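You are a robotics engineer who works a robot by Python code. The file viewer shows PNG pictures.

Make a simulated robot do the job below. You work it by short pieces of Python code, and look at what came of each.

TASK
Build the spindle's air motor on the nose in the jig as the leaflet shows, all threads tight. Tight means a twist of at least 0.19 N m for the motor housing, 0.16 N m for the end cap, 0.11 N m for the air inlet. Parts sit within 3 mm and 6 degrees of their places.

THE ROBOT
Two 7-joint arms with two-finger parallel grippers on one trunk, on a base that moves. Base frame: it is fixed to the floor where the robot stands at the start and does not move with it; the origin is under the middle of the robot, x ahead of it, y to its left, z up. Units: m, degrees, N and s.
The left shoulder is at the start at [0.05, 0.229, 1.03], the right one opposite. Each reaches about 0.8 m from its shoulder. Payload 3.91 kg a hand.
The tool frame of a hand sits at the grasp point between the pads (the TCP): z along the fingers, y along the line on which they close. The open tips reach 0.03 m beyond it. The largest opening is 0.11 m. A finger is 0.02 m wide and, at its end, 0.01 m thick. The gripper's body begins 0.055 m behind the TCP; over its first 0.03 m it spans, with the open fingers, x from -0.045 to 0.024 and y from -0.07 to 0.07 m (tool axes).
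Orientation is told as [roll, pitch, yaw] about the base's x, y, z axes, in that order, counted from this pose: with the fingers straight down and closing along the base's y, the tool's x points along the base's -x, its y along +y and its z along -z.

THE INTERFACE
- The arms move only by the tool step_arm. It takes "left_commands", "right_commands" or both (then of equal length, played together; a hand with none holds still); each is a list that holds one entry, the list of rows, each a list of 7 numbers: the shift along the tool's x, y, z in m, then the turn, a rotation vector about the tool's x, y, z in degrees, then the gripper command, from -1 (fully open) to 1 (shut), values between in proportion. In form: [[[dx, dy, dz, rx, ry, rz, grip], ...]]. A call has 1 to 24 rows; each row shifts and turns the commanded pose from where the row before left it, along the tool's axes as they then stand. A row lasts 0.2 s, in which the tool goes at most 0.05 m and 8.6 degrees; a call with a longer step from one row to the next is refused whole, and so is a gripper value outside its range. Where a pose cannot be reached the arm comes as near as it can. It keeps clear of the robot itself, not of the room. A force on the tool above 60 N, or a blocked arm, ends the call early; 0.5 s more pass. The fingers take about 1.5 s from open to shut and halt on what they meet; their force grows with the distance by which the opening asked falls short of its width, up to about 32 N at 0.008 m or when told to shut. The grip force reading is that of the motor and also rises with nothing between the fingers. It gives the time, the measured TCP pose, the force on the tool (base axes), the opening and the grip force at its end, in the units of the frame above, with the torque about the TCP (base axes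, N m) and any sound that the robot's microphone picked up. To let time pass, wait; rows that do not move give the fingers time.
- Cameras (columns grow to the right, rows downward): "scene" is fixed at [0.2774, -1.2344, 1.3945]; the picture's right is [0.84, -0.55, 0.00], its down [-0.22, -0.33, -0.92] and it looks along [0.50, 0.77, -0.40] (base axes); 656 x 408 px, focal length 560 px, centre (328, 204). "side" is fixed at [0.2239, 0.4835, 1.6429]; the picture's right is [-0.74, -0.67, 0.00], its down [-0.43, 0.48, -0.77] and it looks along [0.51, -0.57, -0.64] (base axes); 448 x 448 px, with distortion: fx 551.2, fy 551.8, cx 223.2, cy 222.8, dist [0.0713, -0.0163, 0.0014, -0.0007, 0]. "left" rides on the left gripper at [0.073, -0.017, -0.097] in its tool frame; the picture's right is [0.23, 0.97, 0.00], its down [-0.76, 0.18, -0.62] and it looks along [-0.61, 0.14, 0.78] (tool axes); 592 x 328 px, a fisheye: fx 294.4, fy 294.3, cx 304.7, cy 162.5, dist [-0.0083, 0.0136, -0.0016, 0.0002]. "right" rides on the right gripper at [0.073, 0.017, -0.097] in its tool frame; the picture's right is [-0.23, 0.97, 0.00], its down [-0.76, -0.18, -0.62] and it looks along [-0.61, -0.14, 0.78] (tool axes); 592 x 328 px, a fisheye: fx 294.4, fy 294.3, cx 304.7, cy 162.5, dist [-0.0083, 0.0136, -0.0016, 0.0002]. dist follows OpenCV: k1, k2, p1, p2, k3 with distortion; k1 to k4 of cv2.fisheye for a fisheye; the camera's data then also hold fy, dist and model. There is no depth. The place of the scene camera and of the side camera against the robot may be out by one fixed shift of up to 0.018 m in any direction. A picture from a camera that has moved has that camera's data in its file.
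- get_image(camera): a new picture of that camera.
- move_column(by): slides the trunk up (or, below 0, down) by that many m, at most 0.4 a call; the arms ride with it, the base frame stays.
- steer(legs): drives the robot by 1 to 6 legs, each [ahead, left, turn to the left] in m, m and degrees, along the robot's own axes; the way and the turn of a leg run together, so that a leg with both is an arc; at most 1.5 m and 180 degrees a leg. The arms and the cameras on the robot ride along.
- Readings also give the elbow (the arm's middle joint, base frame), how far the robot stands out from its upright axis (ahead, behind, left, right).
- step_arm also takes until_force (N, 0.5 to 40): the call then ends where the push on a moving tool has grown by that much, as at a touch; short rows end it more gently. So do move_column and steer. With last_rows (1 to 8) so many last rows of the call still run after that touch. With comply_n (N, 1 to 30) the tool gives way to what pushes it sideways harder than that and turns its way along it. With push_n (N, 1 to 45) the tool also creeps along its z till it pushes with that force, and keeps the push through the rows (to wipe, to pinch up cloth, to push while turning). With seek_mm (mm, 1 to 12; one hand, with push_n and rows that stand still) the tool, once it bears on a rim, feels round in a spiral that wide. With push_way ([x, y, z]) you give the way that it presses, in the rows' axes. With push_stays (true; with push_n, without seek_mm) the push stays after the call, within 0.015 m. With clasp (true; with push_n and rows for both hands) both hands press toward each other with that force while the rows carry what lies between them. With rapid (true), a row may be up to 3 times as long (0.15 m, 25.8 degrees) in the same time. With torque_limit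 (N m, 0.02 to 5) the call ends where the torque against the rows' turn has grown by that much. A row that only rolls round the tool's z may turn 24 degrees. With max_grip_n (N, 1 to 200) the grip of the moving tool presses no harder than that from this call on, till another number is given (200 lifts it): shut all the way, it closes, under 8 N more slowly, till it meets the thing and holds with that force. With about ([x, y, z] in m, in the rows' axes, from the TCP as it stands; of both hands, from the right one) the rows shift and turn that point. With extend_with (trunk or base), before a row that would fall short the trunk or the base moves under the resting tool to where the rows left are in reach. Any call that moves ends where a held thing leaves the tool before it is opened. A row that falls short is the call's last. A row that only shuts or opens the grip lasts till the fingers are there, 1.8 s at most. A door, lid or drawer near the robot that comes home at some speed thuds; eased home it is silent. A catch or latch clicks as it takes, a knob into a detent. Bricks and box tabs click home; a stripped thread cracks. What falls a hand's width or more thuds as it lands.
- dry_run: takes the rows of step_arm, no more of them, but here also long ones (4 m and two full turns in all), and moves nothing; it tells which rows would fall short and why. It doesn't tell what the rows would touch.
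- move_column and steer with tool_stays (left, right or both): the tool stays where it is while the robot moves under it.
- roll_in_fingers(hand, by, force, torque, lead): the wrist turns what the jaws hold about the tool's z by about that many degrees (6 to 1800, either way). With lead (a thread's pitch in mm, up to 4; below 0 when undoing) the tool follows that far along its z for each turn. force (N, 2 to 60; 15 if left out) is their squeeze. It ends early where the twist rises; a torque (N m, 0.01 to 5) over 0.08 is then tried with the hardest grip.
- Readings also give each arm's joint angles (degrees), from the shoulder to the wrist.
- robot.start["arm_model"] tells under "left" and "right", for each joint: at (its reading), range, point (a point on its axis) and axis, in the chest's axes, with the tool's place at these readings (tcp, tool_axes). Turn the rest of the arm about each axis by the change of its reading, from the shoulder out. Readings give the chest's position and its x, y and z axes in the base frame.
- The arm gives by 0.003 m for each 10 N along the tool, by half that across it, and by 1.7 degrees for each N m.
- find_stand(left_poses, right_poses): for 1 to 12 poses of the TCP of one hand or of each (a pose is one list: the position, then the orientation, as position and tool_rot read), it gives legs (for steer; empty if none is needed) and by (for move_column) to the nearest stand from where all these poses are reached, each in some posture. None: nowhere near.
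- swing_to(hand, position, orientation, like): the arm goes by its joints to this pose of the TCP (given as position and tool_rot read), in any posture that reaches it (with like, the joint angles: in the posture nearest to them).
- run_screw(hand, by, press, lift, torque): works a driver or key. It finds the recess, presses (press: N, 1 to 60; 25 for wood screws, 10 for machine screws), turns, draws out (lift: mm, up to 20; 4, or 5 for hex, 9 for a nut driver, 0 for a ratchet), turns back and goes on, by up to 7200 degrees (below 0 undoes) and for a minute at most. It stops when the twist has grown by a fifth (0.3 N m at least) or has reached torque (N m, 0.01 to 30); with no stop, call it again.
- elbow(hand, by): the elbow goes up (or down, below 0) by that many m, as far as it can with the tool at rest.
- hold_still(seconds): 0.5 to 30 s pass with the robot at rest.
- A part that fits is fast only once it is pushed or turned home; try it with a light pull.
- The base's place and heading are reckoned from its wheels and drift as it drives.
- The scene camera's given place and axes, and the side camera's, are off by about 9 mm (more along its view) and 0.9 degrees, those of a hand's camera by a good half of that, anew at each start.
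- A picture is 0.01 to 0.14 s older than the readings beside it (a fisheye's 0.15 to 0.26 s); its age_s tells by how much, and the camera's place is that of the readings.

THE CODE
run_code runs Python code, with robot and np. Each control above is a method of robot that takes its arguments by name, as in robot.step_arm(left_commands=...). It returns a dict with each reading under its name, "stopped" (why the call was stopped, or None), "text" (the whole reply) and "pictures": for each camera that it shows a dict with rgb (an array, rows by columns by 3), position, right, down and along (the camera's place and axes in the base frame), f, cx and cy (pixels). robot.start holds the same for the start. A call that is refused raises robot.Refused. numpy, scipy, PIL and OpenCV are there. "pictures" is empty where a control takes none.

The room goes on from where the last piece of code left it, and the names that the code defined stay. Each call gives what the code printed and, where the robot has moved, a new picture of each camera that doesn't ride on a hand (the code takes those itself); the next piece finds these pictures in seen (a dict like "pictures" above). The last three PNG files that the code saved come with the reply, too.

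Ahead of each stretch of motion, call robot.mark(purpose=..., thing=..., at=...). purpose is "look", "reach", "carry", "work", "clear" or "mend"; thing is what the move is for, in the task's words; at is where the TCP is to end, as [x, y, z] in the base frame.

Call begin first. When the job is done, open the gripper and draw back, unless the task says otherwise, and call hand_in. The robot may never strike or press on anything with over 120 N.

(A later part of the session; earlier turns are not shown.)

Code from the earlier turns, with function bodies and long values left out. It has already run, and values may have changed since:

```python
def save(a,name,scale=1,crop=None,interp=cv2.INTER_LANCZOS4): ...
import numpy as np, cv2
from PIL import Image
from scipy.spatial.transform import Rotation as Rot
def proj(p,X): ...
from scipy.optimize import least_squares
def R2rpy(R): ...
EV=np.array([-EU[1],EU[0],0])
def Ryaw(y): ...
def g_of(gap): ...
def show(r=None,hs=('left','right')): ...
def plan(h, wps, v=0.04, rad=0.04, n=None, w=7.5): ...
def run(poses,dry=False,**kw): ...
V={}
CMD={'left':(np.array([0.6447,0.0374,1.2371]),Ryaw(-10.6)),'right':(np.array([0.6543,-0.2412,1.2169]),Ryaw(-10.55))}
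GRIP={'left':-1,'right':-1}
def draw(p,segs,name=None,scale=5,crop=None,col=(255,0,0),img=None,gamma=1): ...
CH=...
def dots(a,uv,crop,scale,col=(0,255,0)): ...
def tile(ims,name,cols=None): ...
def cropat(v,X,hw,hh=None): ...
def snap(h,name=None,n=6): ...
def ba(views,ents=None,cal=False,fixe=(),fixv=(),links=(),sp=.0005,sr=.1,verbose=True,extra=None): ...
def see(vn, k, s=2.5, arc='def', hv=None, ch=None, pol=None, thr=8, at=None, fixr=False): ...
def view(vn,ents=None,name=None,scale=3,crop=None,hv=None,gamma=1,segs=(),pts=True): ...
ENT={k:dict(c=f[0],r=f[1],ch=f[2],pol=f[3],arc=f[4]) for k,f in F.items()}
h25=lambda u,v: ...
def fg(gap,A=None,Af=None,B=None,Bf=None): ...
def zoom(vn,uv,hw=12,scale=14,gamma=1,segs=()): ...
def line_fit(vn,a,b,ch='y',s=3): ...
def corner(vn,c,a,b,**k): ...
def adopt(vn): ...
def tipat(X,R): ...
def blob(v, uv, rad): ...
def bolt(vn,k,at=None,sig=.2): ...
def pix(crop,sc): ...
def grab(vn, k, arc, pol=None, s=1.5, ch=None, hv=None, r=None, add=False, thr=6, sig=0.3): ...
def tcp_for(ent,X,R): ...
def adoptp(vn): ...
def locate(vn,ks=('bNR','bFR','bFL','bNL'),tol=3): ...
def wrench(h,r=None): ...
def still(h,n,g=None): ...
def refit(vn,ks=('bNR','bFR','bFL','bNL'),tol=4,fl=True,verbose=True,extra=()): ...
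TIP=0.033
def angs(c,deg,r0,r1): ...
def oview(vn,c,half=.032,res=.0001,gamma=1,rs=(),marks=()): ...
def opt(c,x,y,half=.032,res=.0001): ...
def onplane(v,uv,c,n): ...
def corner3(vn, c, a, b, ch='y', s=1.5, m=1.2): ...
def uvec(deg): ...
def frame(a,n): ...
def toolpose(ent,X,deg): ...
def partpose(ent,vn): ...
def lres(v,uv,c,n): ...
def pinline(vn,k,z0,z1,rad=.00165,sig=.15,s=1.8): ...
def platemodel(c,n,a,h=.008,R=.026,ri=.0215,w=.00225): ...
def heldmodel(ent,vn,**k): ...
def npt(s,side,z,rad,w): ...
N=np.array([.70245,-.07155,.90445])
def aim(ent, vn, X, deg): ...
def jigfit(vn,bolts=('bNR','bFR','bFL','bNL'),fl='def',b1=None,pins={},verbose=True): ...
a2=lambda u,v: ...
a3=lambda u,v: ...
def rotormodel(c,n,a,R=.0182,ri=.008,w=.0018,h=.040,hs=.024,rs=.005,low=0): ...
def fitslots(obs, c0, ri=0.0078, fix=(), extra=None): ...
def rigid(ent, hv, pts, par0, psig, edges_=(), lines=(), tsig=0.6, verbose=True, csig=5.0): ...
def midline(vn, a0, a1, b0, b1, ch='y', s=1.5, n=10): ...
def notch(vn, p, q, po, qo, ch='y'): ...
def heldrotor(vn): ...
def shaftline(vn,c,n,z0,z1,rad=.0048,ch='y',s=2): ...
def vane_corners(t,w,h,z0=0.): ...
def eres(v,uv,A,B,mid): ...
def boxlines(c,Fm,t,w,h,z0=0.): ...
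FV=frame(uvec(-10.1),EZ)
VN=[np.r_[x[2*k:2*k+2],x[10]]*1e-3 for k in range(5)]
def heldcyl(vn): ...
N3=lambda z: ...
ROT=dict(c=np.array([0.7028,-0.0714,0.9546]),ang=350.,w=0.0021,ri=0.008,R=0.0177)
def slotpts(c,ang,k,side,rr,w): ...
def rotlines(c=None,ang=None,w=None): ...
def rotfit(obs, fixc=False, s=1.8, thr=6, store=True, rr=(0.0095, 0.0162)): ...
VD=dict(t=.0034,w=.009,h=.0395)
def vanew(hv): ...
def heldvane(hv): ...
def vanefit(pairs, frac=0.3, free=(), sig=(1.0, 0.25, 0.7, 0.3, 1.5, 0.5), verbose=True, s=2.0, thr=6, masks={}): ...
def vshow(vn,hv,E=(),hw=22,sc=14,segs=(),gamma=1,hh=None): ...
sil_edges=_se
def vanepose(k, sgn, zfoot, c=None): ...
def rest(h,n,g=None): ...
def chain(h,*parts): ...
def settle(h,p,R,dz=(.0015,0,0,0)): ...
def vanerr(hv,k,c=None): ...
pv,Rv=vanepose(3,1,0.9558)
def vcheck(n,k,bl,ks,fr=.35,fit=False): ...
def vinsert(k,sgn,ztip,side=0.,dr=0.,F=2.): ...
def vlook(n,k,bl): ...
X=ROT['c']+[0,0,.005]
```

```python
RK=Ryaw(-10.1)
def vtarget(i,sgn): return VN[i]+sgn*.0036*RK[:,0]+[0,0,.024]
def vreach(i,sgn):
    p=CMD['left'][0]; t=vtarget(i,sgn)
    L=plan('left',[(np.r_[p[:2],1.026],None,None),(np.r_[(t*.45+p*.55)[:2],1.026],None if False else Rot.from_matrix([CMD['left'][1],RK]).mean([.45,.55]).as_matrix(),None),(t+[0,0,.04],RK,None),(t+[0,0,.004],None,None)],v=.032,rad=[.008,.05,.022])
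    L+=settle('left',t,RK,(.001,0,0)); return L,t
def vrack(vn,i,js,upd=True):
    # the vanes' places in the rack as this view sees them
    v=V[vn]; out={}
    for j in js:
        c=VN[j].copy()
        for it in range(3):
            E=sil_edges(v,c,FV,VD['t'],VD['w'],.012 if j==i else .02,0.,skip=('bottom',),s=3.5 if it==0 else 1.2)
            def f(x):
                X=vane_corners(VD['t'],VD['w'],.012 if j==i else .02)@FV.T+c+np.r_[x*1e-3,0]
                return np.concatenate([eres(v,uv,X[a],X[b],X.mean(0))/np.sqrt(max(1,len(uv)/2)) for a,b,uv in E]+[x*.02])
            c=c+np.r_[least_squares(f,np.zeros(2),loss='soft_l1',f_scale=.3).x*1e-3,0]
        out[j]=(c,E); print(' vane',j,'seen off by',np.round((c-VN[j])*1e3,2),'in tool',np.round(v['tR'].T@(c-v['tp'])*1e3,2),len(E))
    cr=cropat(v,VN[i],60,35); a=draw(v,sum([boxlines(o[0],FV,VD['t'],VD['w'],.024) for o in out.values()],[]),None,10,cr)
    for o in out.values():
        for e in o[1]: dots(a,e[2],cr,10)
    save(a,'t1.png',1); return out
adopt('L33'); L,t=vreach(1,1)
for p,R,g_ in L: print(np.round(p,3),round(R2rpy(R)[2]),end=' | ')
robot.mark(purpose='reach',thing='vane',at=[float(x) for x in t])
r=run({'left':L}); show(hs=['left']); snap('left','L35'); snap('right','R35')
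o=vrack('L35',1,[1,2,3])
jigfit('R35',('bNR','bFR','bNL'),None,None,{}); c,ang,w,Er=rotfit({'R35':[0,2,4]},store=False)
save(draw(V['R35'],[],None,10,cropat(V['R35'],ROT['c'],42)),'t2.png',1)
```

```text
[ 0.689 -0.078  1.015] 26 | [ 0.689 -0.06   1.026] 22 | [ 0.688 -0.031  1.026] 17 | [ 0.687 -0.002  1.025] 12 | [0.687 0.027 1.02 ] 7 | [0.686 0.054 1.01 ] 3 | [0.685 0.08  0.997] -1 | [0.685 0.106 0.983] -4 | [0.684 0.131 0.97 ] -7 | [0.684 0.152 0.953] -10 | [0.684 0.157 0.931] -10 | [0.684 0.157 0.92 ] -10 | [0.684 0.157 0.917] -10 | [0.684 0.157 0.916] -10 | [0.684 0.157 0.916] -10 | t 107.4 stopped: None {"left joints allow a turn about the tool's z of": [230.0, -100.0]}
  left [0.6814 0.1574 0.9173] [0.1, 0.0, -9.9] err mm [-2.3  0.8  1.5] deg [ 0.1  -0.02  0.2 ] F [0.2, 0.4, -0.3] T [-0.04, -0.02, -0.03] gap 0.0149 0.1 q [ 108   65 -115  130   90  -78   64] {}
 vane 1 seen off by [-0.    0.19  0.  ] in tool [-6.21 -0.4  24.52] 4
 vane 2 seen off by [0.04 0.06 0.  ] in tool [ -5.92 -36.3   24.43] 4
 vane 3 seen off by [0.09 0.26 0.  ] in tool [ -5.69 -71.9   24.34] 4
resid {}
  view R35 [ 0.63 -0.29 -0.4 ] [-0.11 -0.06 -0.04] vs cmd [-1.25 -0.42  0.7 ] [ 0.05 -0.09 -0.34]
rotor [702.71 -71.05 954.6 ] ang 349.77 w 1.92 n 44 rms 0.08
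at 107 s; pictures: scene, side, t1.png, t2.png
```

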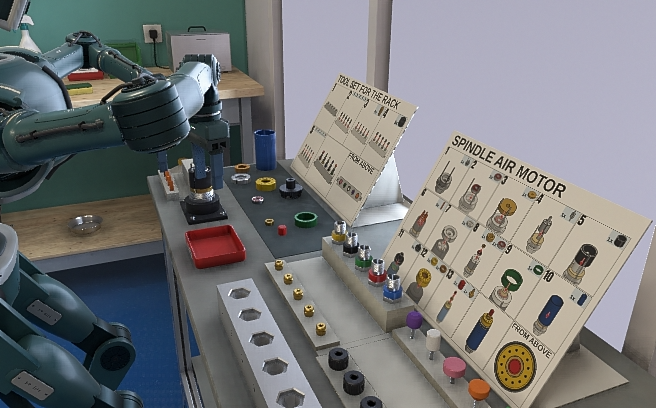

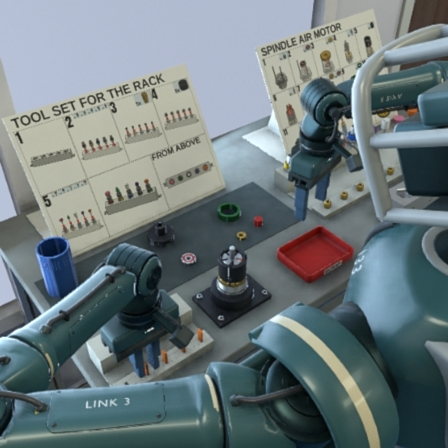

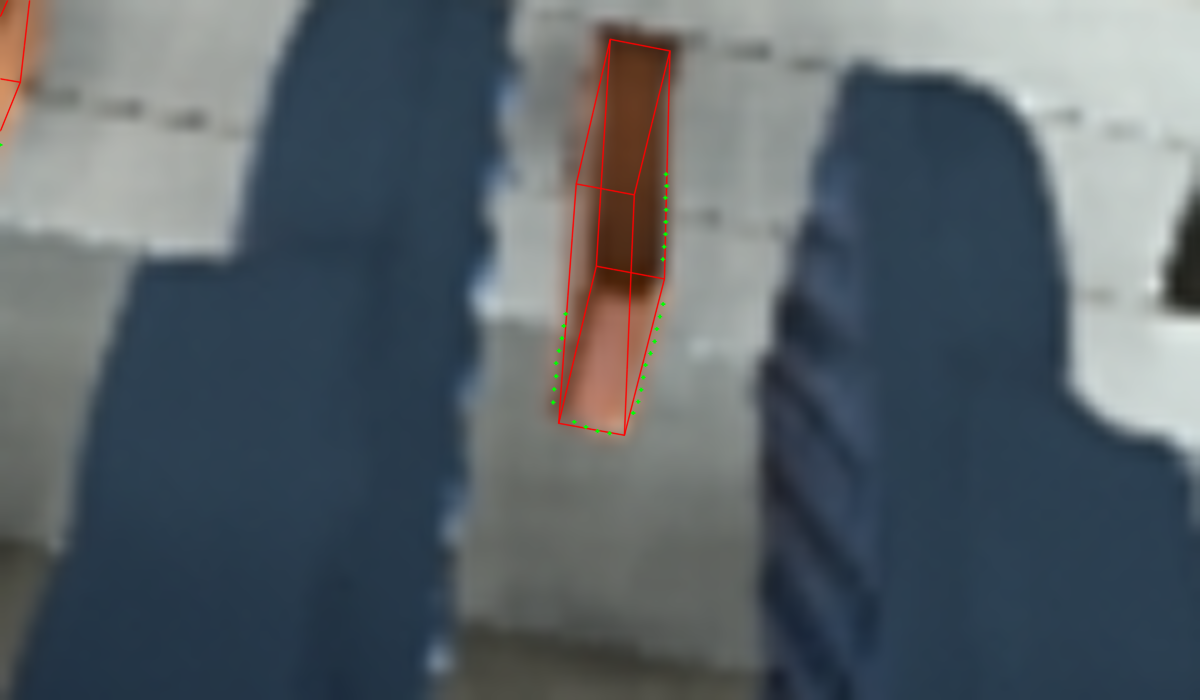

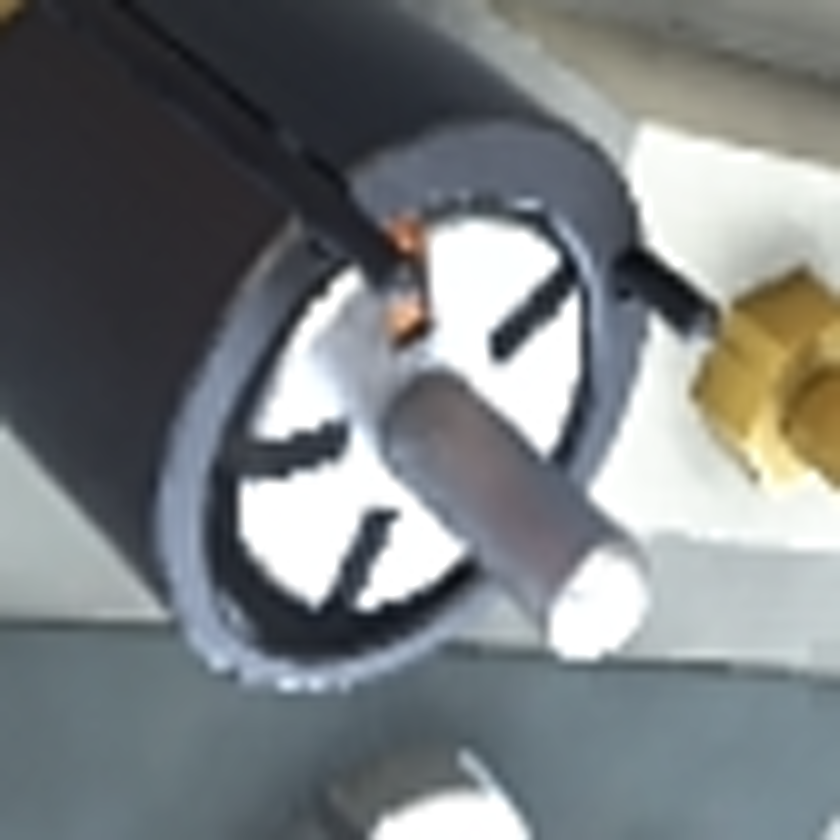

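```python
def vgrab(vn,i,sgn,o):
    adopt(vn); t=o[i][0]+sgn*.0036*RK[:,0]-.00025*RK[:,1]+[0,0,.024]; d=np.linalg.norm((t-CMD['left'][0])[:2])
    L=[(t,RK,GRIP['left'])]*(2 if d>.0006 else 0)+[(t,RK,1.)]*2
    robot.mark(purpose='reach',thing='vane',at=[float(x) for x in t])
    r=run({'left':L},max_grip_n=15); show(hs=['left'])
    ENT['hv']=dict(hand='left',c=np.array([-sgn*.0036,.00025,.0235]),n=np.array([0,0,-1.]),a=np.array([1.,0,0]),r=None)
    return .0028<r['left_finger_gap']<.004 and r['left_gripper_force']>10
def vcarry(k,sgn,bias=(0,0,0),dry=False):
    pv,Rv=vanepose(k,sgn,0.9580); pv=pv+np.array(bias)*1e-3; ou=uvec(ROT['ang']+72*k); p=CMD['left'][0]; zt=1.052
    Rm=lambda f:Rot.from_matrix([CMD['left'][1],Rv]).mean([1-f,f]).as_matrix()
    L=[(p+[0,0,z],CMD['left'][1],1.) for z in(.004,.011,.021)]
    L=chain('left',lambda:L,lambda:plan('left',[(p+[0,0,.07],Rm(.12),None),(np.r_[(pv+.075*EV)[:2],zt+.003],Rm(.7),None),(np.r_[(pv+.002*ou)[:2],zt],Rv,None),(pv+[0,0,.005],None,None)],v=.03,rad=[.04,.05,.007]))+settle('left',pv,Rv)
    print(len(L),[(round(float(np.linalg.norm(b[:2]-N[:2])*1e3),1),round(float(b[2]),3)) for b in [p_+R@(ENT['hv']['c']-ENT['hv']['n']*VD['h']) for p_,R,g_ in L]])
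    if dry: return run({'left':L},dry=True)
    robot.mark(purpose='carry',thing='vane',at=[float(x) for x in pv])
    r=run({'left':L}); show(hs=['left'])
ok=vgrab('L35',1,1,o); print(ok)
if ok: vcarry(2,1,dry=True)
snap('left','L36'); save(draw(V['L36'],heldvane('L36'),None,10,cropat(V['L36'],VN[1],50,35)),'t1.png',1)
```

```text
t 109.3 stopped: None {"left joints allow a turn about the tool's z of": [230.0, -110.0]}
  left [0.6838 0.1566 0.9157] [0.2, 0.0, -10.2] err mm [ 0.2  0.  -0.1] deg [ 0.2  -0.04 -0.1 ] F [-0.5, -0.9, 0.5] T [0.03, -0.01, -0.02] gap 0.0031 16.3 q [ 107   65 -115  129   90  -78   63] {'left_mean force': [-0.3, -0.2, 0.17]}
True
19 [(228.3, 0.857), (228.3, 0.864), (228.3, 0.874), (227.9, 0.889), (219.8, 0.916), (201.5, 0.935), (178.2, 0.947), (152.9, 0.959), (127.7, 0.971), (101.6, 0.982), (74.4, 0.989), (46.7, 0.99), (20.9, 0.989), (14.2, 0.974), (13.4, 0.963), (13.4, 0.96), (13.4, 0.958), (13.4, 0.958), (13.4, 0.958)]
every row is in reach
at 109 s; pictures: scene, side, t1.png
```

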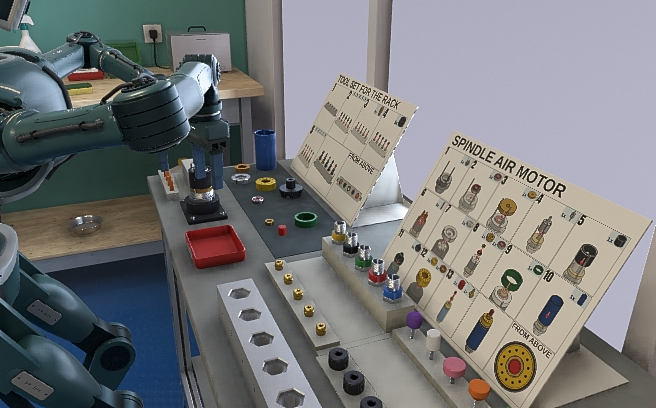

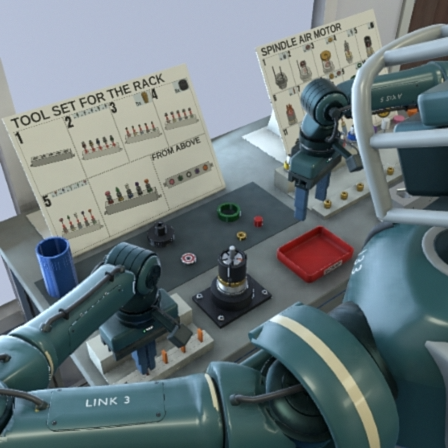

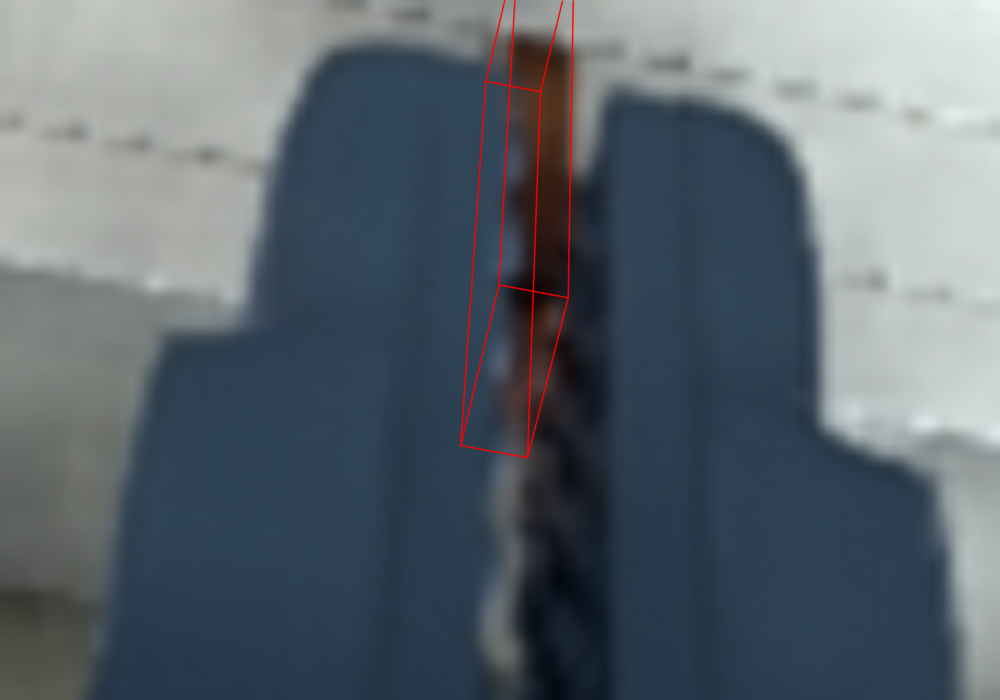

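```python
vcarry(2,1,bias=(-1.2,1.0,0))
snap('left','L37'); save(draw(V['L37'],[ENT[b]['c'] for b in('bNR','bFR','bFL','bNL')]+rotlines(),None,2.5),'t2.png',1)
def vis_bolts(vn):
    v=V[vn]; out=[]
    for b in('bNR','bFR','bFL','bNL'):
        uv=proj(v,ENT[b]['c'])
        if not(6<uv[0]<586 and 5<uv[1]<200): continue
        im=CH['y'](v['f32']); x,y=np.round(uv).astype(int); pa=im[max(y-5,0):y+6,x-5:x+6]
        if pa.max()>170 and pa.min()<90 and (pa>150).sum()>14: out.append(b)
    return tuple(out)
print(vis_bolts('L37'),[vis_bolts(n) for n in('L31','L29','R29','R31')])
```

```text
19 [(228.3, 0.857), (228.3, 0.864), (228.3, 0.874), (227.9, 0.889), (219.9, 0.916), (201.7, 0.935), (178.7, 0.947), (153.5, 0.959), (128.3, 0.971), (102.3, 0.982), (75.1, 0.989), (47.6, 0.99), (22.3, 0.989), (15.7, 0.974), (14.9, 0.963), (14.9, 0.96), (14.9, 0.958), (14.9, 0.958), (14.9, 0.958)]
t 113.2 stopped: None {"left joints allow a turn about the tool's z of": [220.0, -160.0]}
  left [ 0.6909 -0.0597  1.0204] [0.1, 0.2, -46.5] err mm [ 1.3 -1.5 -0.6] deg [ 0.21  0.07 -0.15] F [-0.6, 0.2, 0.0] T [-0.04, 0.0, 0.02] gap 0.0031 16.3 q [ 113   22 -100  106  110  -84   44] {'left_mean force': [-0.26, -0.07, -0.23]}
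('bNR', 'bFR', 'bFL', 'bNL') [('bFR', 'bNL'), ('bNR', 'bFL', 'bNL'), ('bNR', 'bFR', 'bFL'), ('bNR', 'bFR', 'bNL')]
at 113 s; pictures: scene, side, t2.png
```

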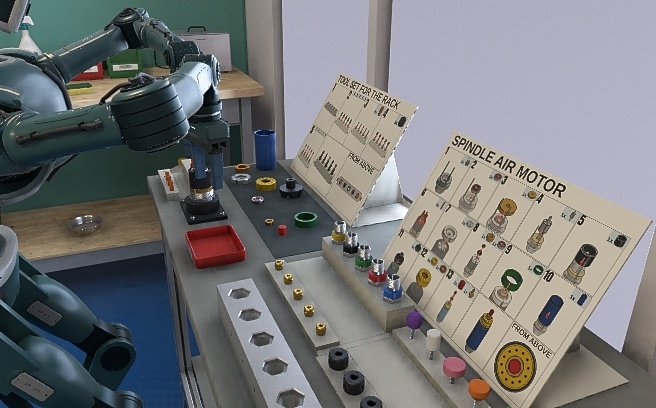

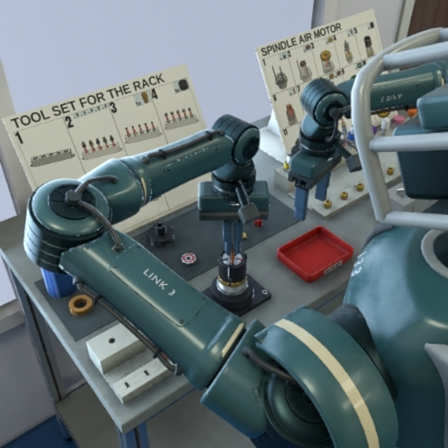

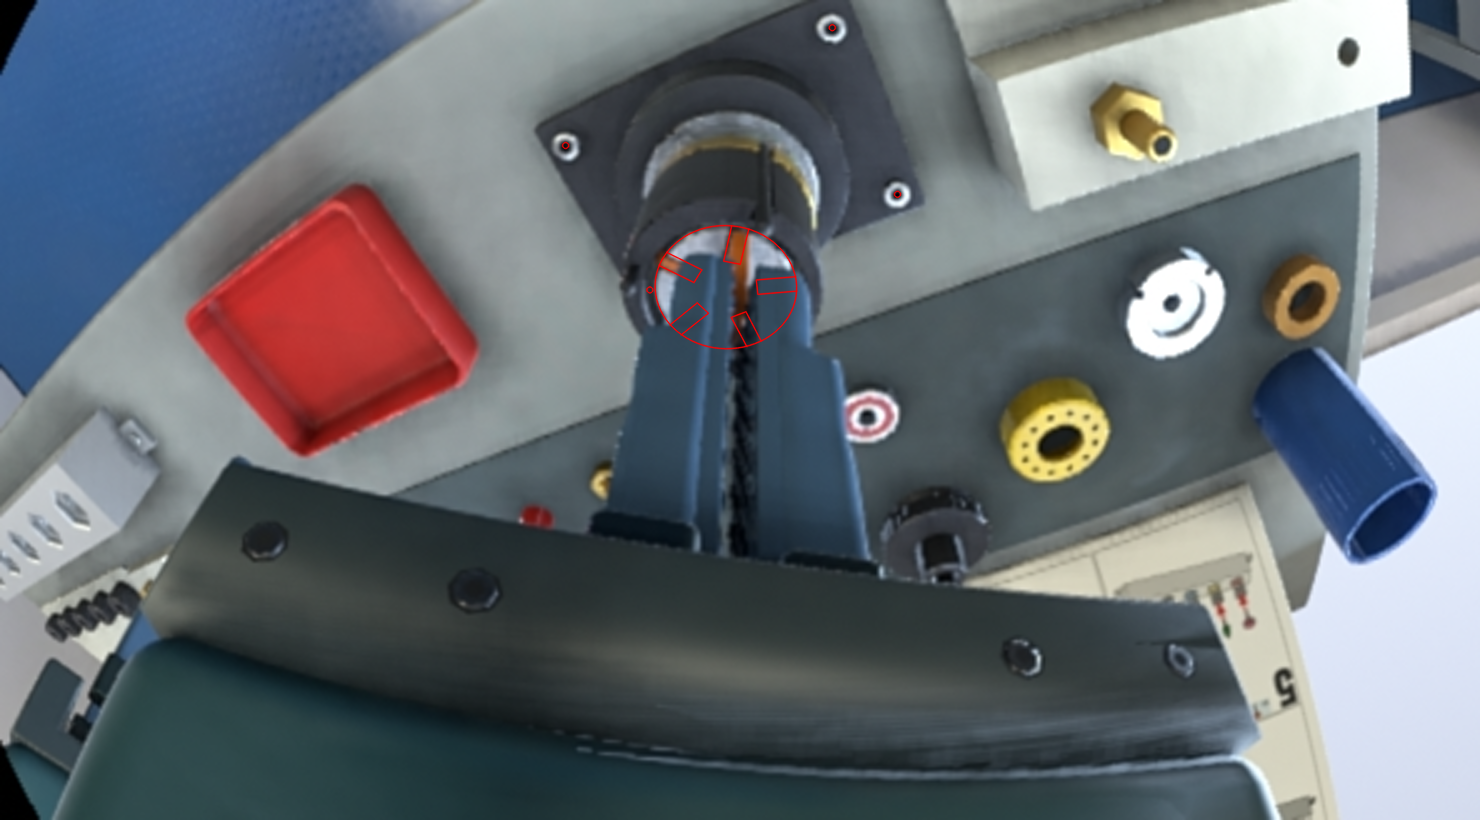

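```python
ROT['ang']=349.7
c,ang=vcheck(37,2,('bNR','bFL','bNL'),[0,4],fit=True); vanerr('L37',2)
```

```text
resid {}
  view L37 [-0.22  0.21 -0.01] [ 0.04  0.01 -0.06] vs cmd [ 0.98 -0.7  -0.82] [ 0.26  0.06 -0.16]
resid {}
  view R37 [ 0.65 -0.21 -0.34] [-0.12 -0.06 -0.02] vs cmd [-1.23 -0.32  0.7 ] [ 0.05 -0.08 -0.32]
rotor [702.63 -71.39 954.6 ] ang 350.52 w 1.91 n 30 rms 0.08
vane top [-3.63  0.35 21.48] foot [-3.31  0.03 60.98] dx [-0.03  0.1  -2.02  0.46 -0.46 -0.2 ] sd [0.31 0.21 0.13 0.35 0.54 0.45] res [('L37', 0.3), ('L37', -0.05), ('L37', 0.22), ('R37', 0.12), ('R37', -0.0), ('R37', 0.05)]
foot: r 14.28 side -0.09 above 4.59 mm; yaw err -0.41; lean out -0.69 side -0.32 deg
foot: r 14.40 side 0.02 above 4.59 mm; yaw err -0.41; lean out -0.69 side -0.32 deg
at 113 s; pictures: t1.png
```

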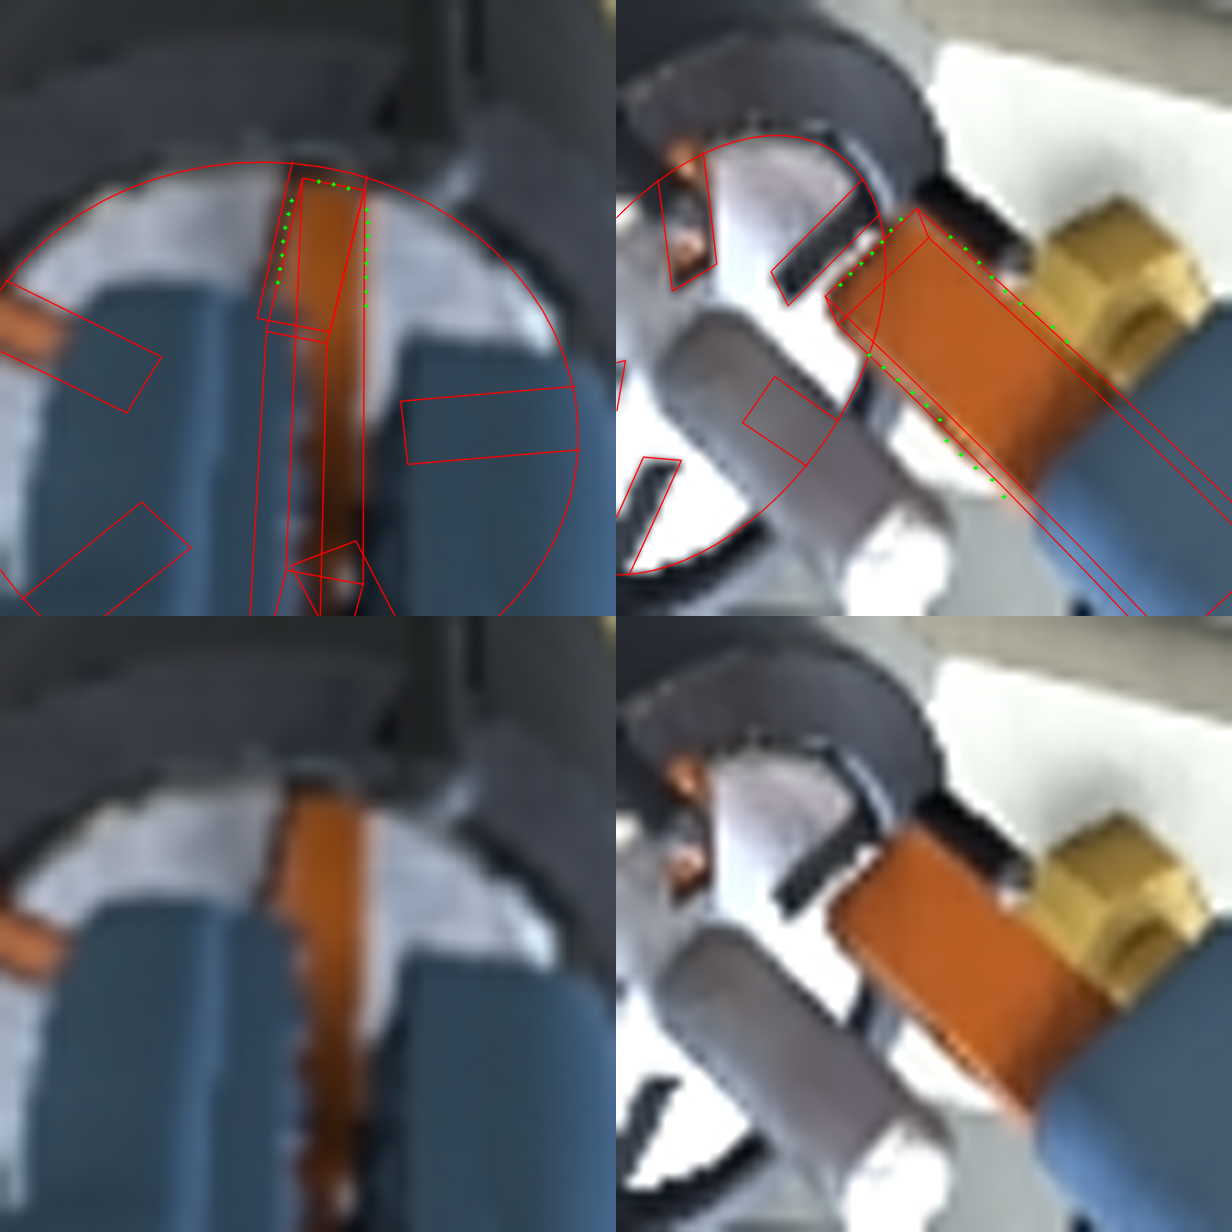

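```python
adopt('L37'); r=vinsert(2,1,0.9655,dr=.0002); show(hs=['left'])
vlook(38,2,('bNR','bFL','bNL'))
```

```text
t 115.0 stopped: None {"left joints allow a turn about the tool's z of": [220.0, -160.0]}
  left [ 0.6891 -0.059   1.0002] [0.3, -0.7, -46.2] err mm [-1.2  0.1  1.7] deg [-0.28 -0.05 -0.1 ] F [0.7, -0.1, 1.5] T [-0.02, -0.04, -0.04] gap 0.0031 16.1 q [ 111   23 -102  108  107  -81   46] {}
resid {}
  view L38 [0.5  0.25 0.06] [ 0.04 -0.07 -0.02] vs cmd [-0.56  0.49  1.71] [-0.17 -0.08 -0.09]
resid {}
  view R38 [ 0.64 -0.21 -0.38] [-0.11 -0.05 -0.05] vs cmd [-1.24 -0.32  0.67] [ 0.06 -0.08 -0.35]
foot: r 14.24 side 0.14 above -15.33 mm; yaw err -0.09; lean out 0.18 side -0.06 deg
at 115 s; pictures: scene, side, t1.png
```

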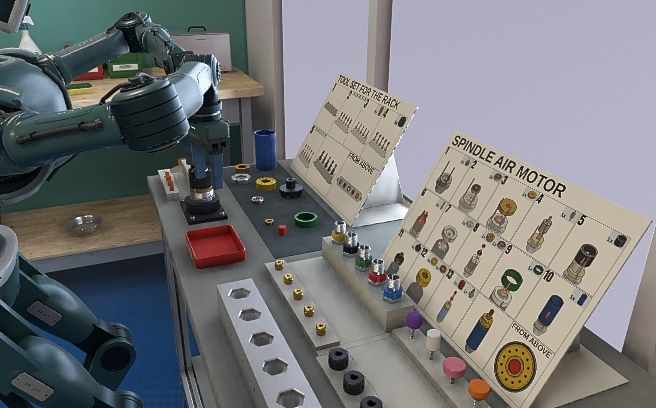

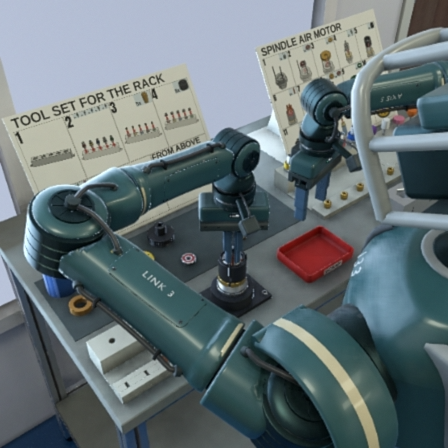

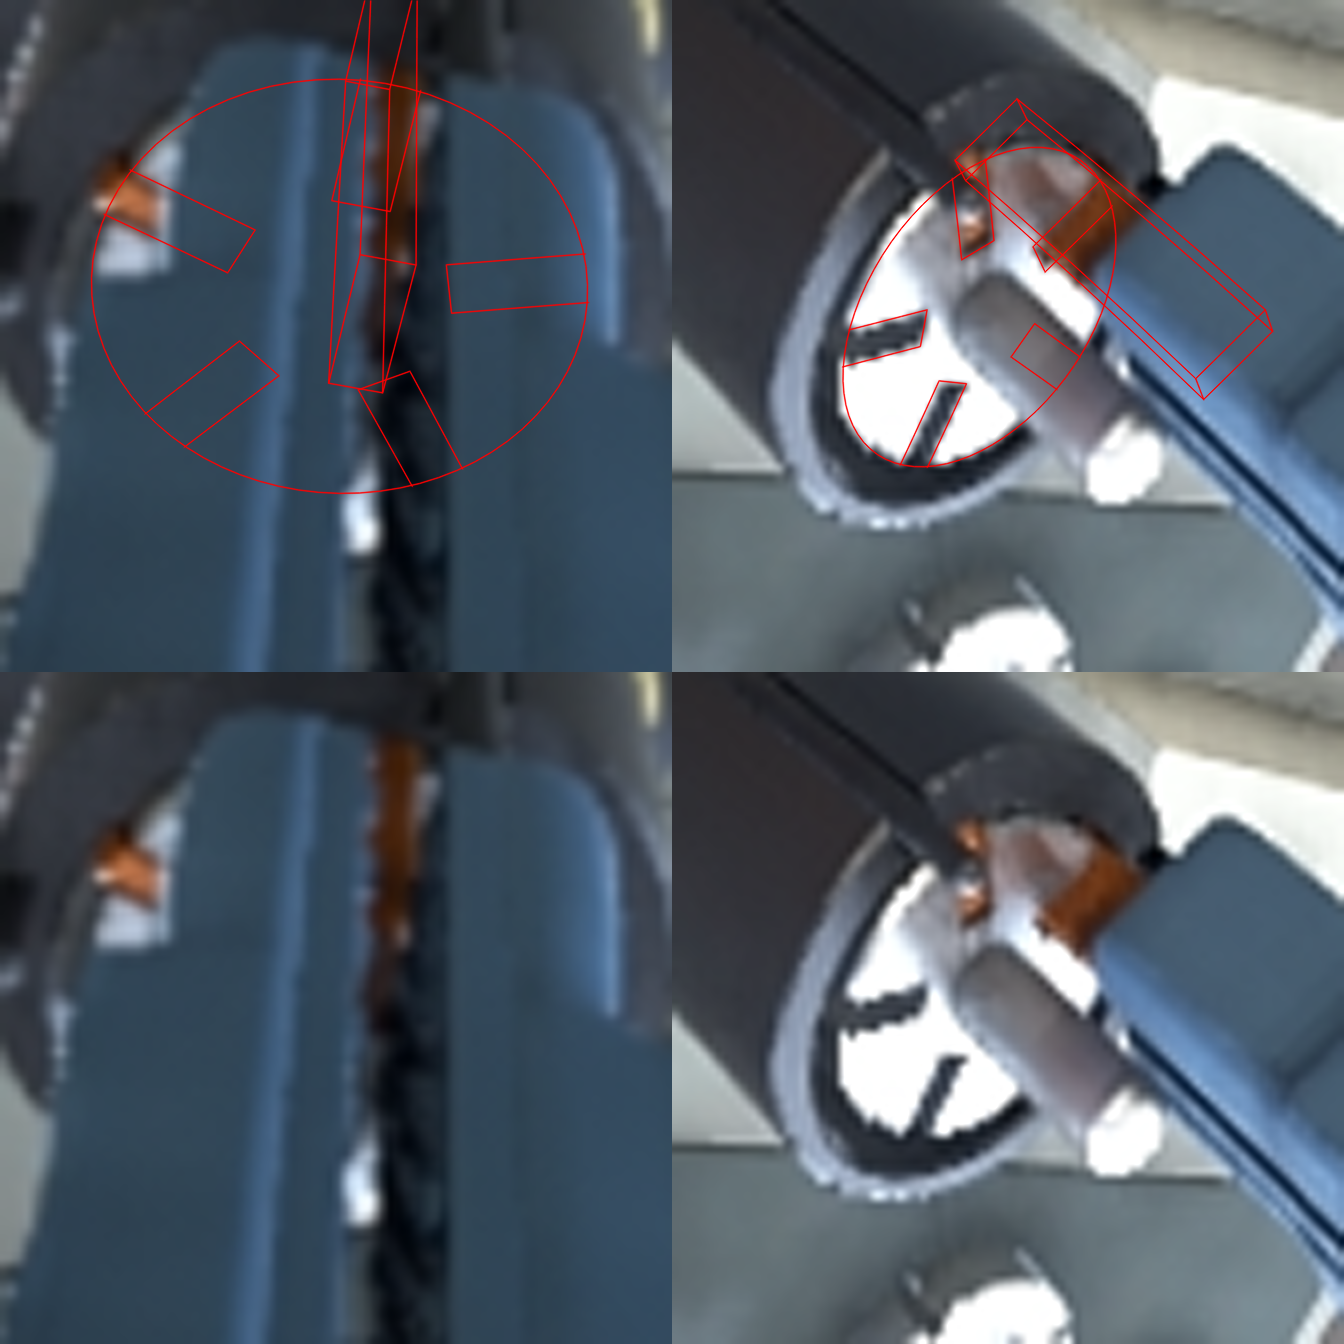

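```python
def vrelease(n):
    robot.mark(purpose='clear',thing='vane',at=[float(x) for x in CMD['left'][0]])
    r=run({'left':rest('left',2,g_of(.015))}); show(hs=['left'])
    snap('right','R%d'%n); snap('left','L%d'%n); X=ROT['c']+[0,0,.005]
    tile([draw(V[n_],[],None,9,cropat(V[n_],X,42)) for n_ in('L%d'%n,'R%d'%n)],'t1.png',2); save(np.array(Image.open('t1.png')),'t1.png',1)
vrelease(39)
```

```text
t 115.8 stopped: None {"left joints allow a turn about the tool's z of": [220.0, -160.0]}
  left [ 0.689  -0.059   1.0001] [0.3, -0.7, -46.2] err mm [-1.3  0.1  1.6] deg [-0.28 -0.05 -0.1 ] F [-0.7, 0.3, 0.0] T [0.06, -0.02, 0.02] gap 0.0149 0.1 q [ 111   23 -102  108  107  -81   46] {'left_mean force': [-0.07, -0.2, -0.33]}
at 116 s; pictures: scene, side, t1.png
```

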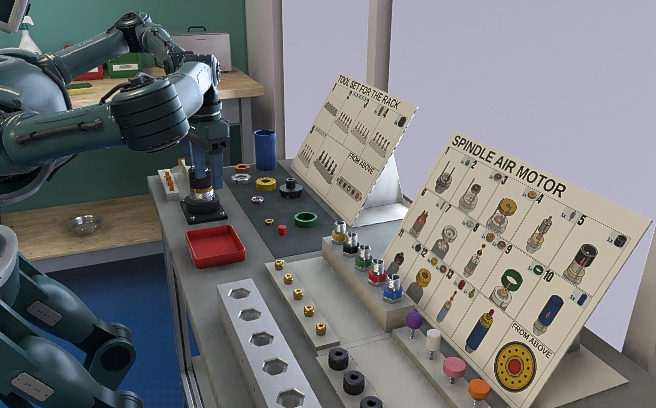

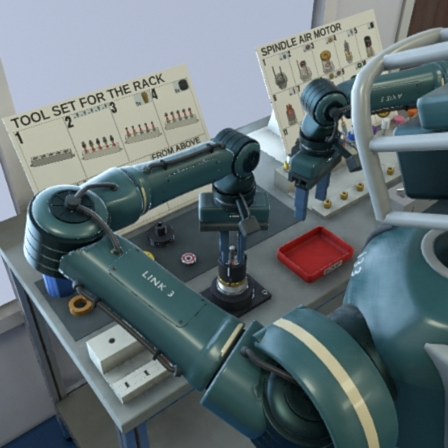

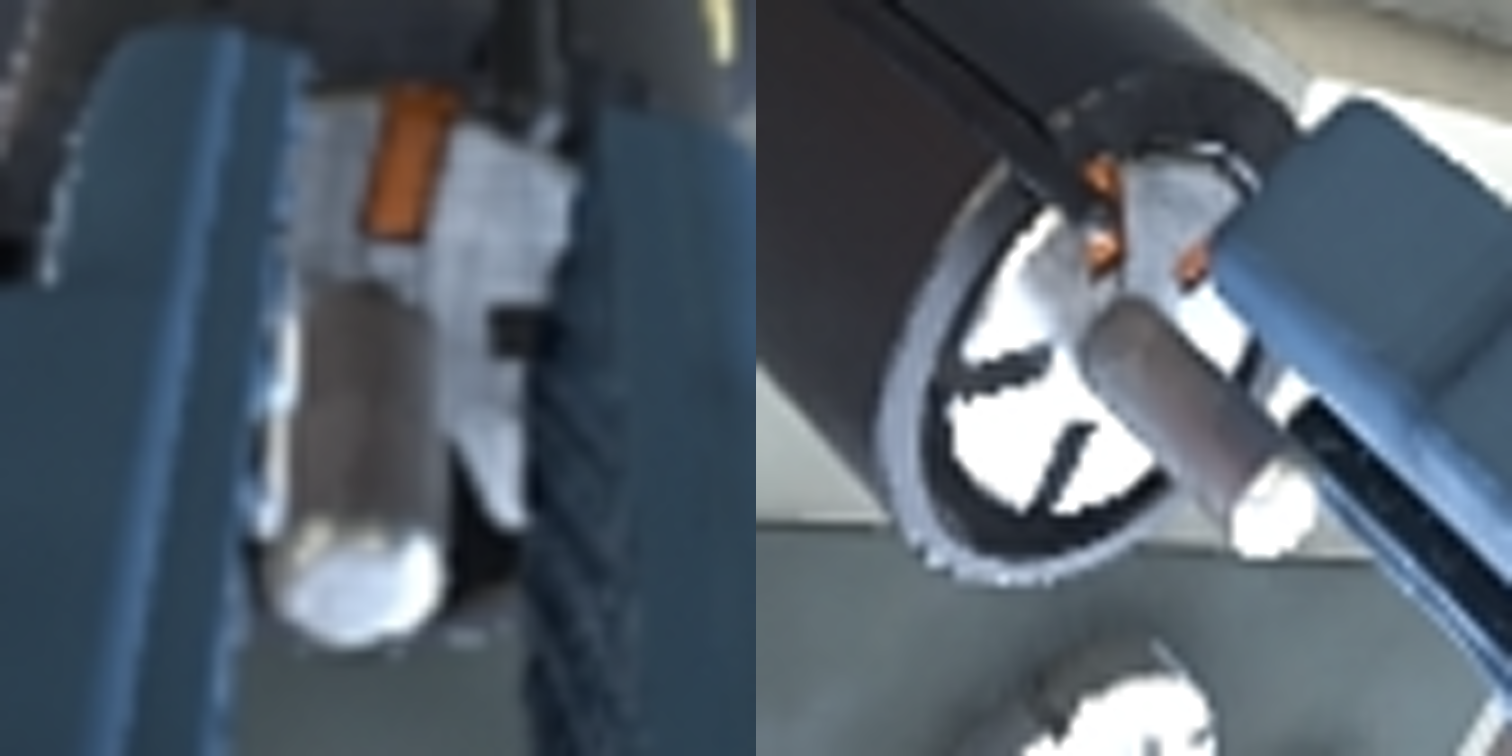

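```python
adopt('L38'); L,t=vreach(2,1)
robot.mark(purpose='reach',thing='vane',at=[float(x) for x in t])
r=run({'left':L}); show(hs=['left']); snap('left','L40'); snap('right','R40')
o=vrack('L40',2,[2,3,4])
jigfit('R40',('bNR','bFR','bNL'),None,None,{}); c,ang,w,Er=rotfit({'R40':[0,4]},store=False)
save(draw(V['R40'],[],None,10,cropat(V['R40'],ROT['c'],42)),'t2.png',1)
if np.linalg.norm(o[2][0]-VN[2])<.0015:
    ok=vgrab('L40',2,1,o); print(ok)
    if ok: vcarry(1,1,dry=True)
```

```text
t 118.5 stopped: None {"left joints allow a turn about the tool's z of": [240.0, -100.0]}
  left [0.6758 0.1204 0.9152] [-0.2, 0.1, -10.2] err mm [-1.4 -1.1 -0.6] deg [-0.18  0.13 -0.1 ] F [-0.1, -0.4, -0.3] T [0.01, 0.0, 0.03] gap 0.0149 0.0 q [ 109   57 -117  130   91  -75   70] {}
 vane 2 seen off by [0.3 0.1 0. ] in tool [-4.93  0.09 23.05] 4
 vane 3 seen off by [ 0.15 -0.04  0.  ] in tool [ -4.74 -35.88  23.15] 4
 vane 4 seen off by [0.02 0.19 0.  ] in tool [ -4.71 -71.75  23.26] 4
resid {}
  view R40 [ 0.53 -0.29 -0.46] [-0.1  -0.04 -0.06] vs cmd [-1.36 -0.4   0.59] [ 0.06 -0.07 -0.36]
rotor [702.45 -71.39 954.6 ] ang 350.9 w 1.91 n 30 rms 0.09
t 120.3 stopped: None {"left joints allow a turn about the tool's z of": [240.0, -100.0]}
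  left [0.6772 0.1203 0.9172] [0.3, 0.0, -9.7] err mm [-0.3 -1.   1.4] deg [ 0.3  -0.05  0.4 ] F [1.3, -0.1, 0.6] T [-0.01, 0.01, 0.03] gap 0.0031 16.1 q [ 109   57 -117  129   91  -76   71] {'left_mean force': [0.01, 0.1, -0.08]}
True
25 [(193.7, 0.857), (193.7, 0.864), (193.7, 0.874), (193.2, 0.89), (185.1, 0.918), (173.7, 0.933), (168.7, 0.937), (163.2, 0.941), (155.4, 0.946), (144.8, 0.953), (134.4, 0.96), (124.3, 0.967), (115.6, 0.972), (107.2, 0.977), (98.9, 0.981), (87.6, 0.985), (63.7, 0.99), (41.0, 0.99), (21.2, 0.989), (14.7, 0.974), (13.8, 0.963), (13.8, 0.96), (13.8, 0.958), (13.8, 0.958), (13.8, 0.958)]
every row is in reach
at 120 s; pictures: scene, side, t1.png, t2.png
```

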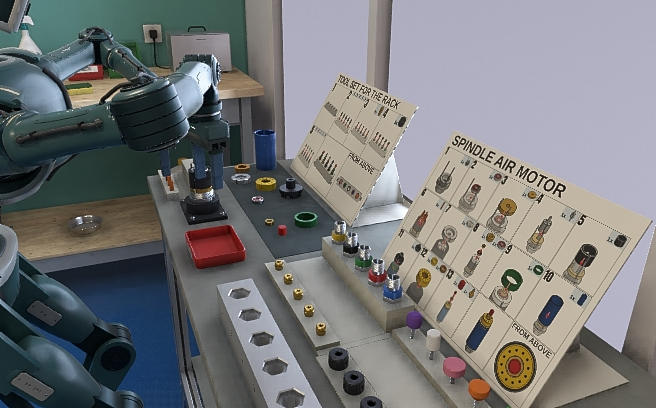

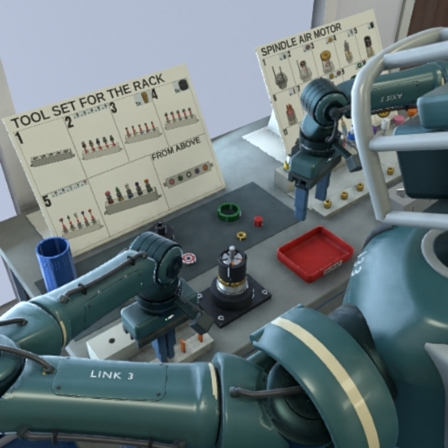

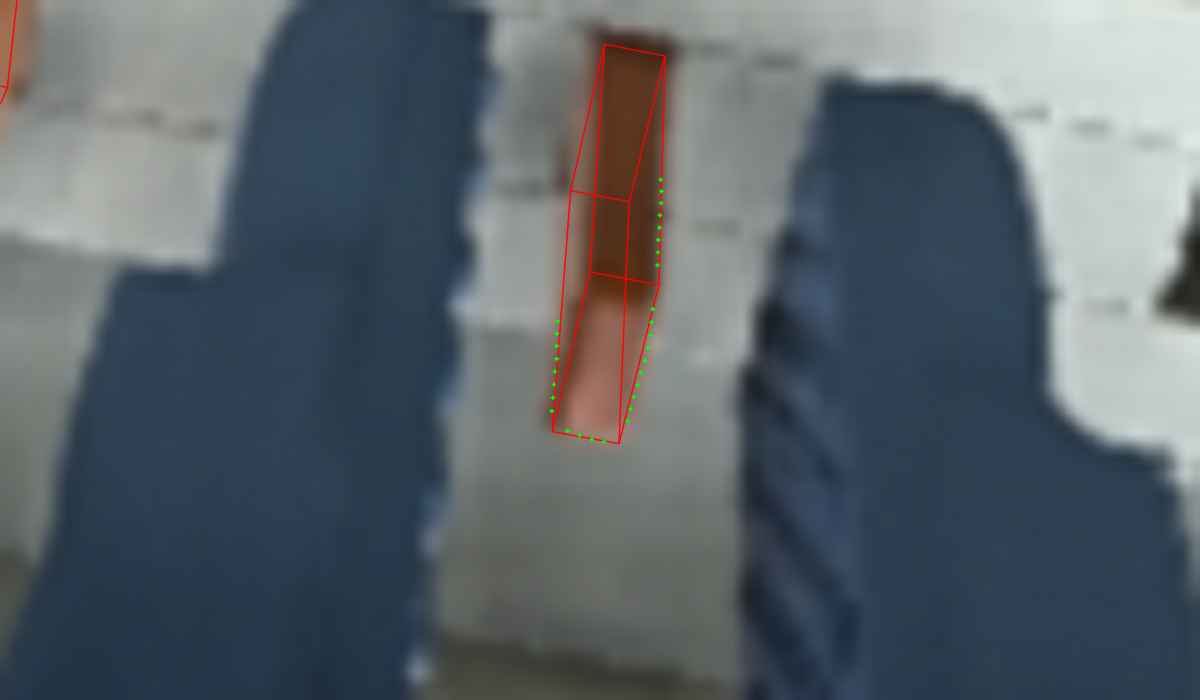

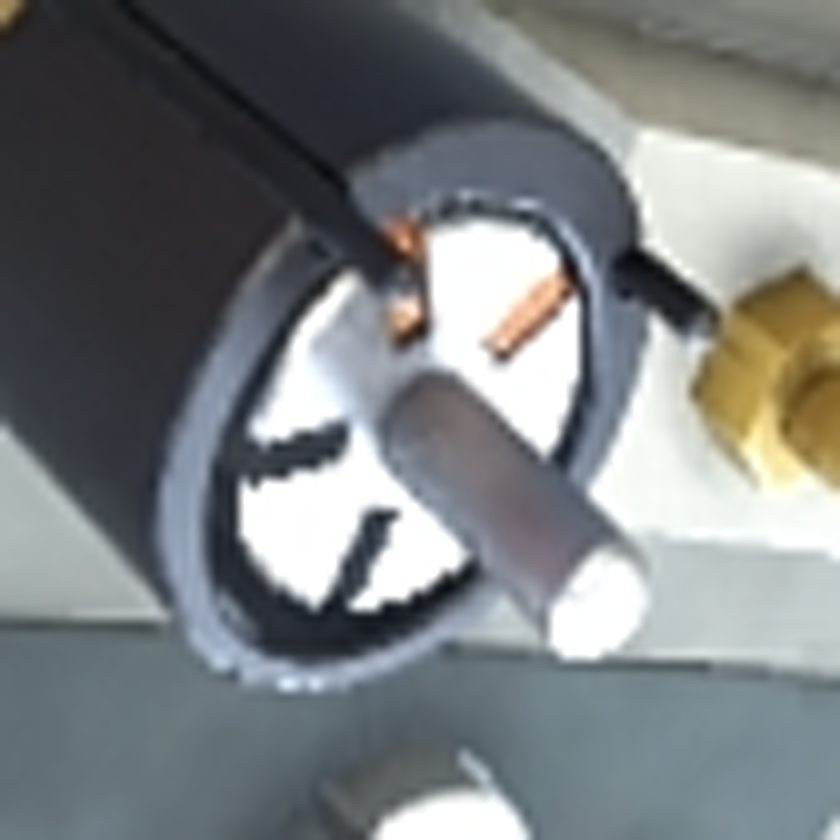

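```python
_run=run
def run(poses,dry=False,**kw):
    # drop spare settling rows rather than spill them into a second call
    for h in poses:
        while len(poses[h]) in(25,26) and np.allclose(poses[h][-1][0],poses[h][-2][0]) and poses[h][-1][2]==poses[h][-2][2]: poses[h]=poses[h][:-1]
    return _run(poses,dry,**kw)
vcarry(1,1,bias=(-.8,1.0,0))
snap('left','L41'); save(draw(V['L41'],[ENT[b]['c'] for b in('bNR','bFR','bFL','bNL')]+rotlines(),None,2.5),'t2.png',1)
```

```text
25 [(193.7, 0.857), (193.7, 0.864), (193.7, 0.874), (193.2, 0.89), (185.1, 0.918), (173.8, 0.933), (168.8, 0.937), (163.4, 0.941), (155.8, 0.946), (145.3, 0.953), (134.9, 0.96), (124.9, 0.967), (116.3, 0.972), (107.9, 0.977), (99.6, 0.981), (88.3, 0.985), (64.4, 0.99), (41.7, 0.99), (21.9, 0.989), (15.2, 0.974), (14.3, 0.963), (14.3, 0.96), (14.3, 0.958), (14.3, 0.958), (14.3, 0.958)]
t 125.2 stopped: None {"left joints allow a turn about the tool's z of": [140.0, -230.0]}
  left [ 0.7104 -0.0572  1.0203] [0.0, 0.3, -118.1] err mm [ 0.5 -2.  -0.7] deg [ 0.26 -0.14  0.2 ] F [0.3, 0.8, 0.0] T [0.01, 0.02, 0.0] gap 0.0031 16.4 q [108  23 -97 102 107 -87 -30] {}
at 125 s; pictures: scene, side, t2.png
```

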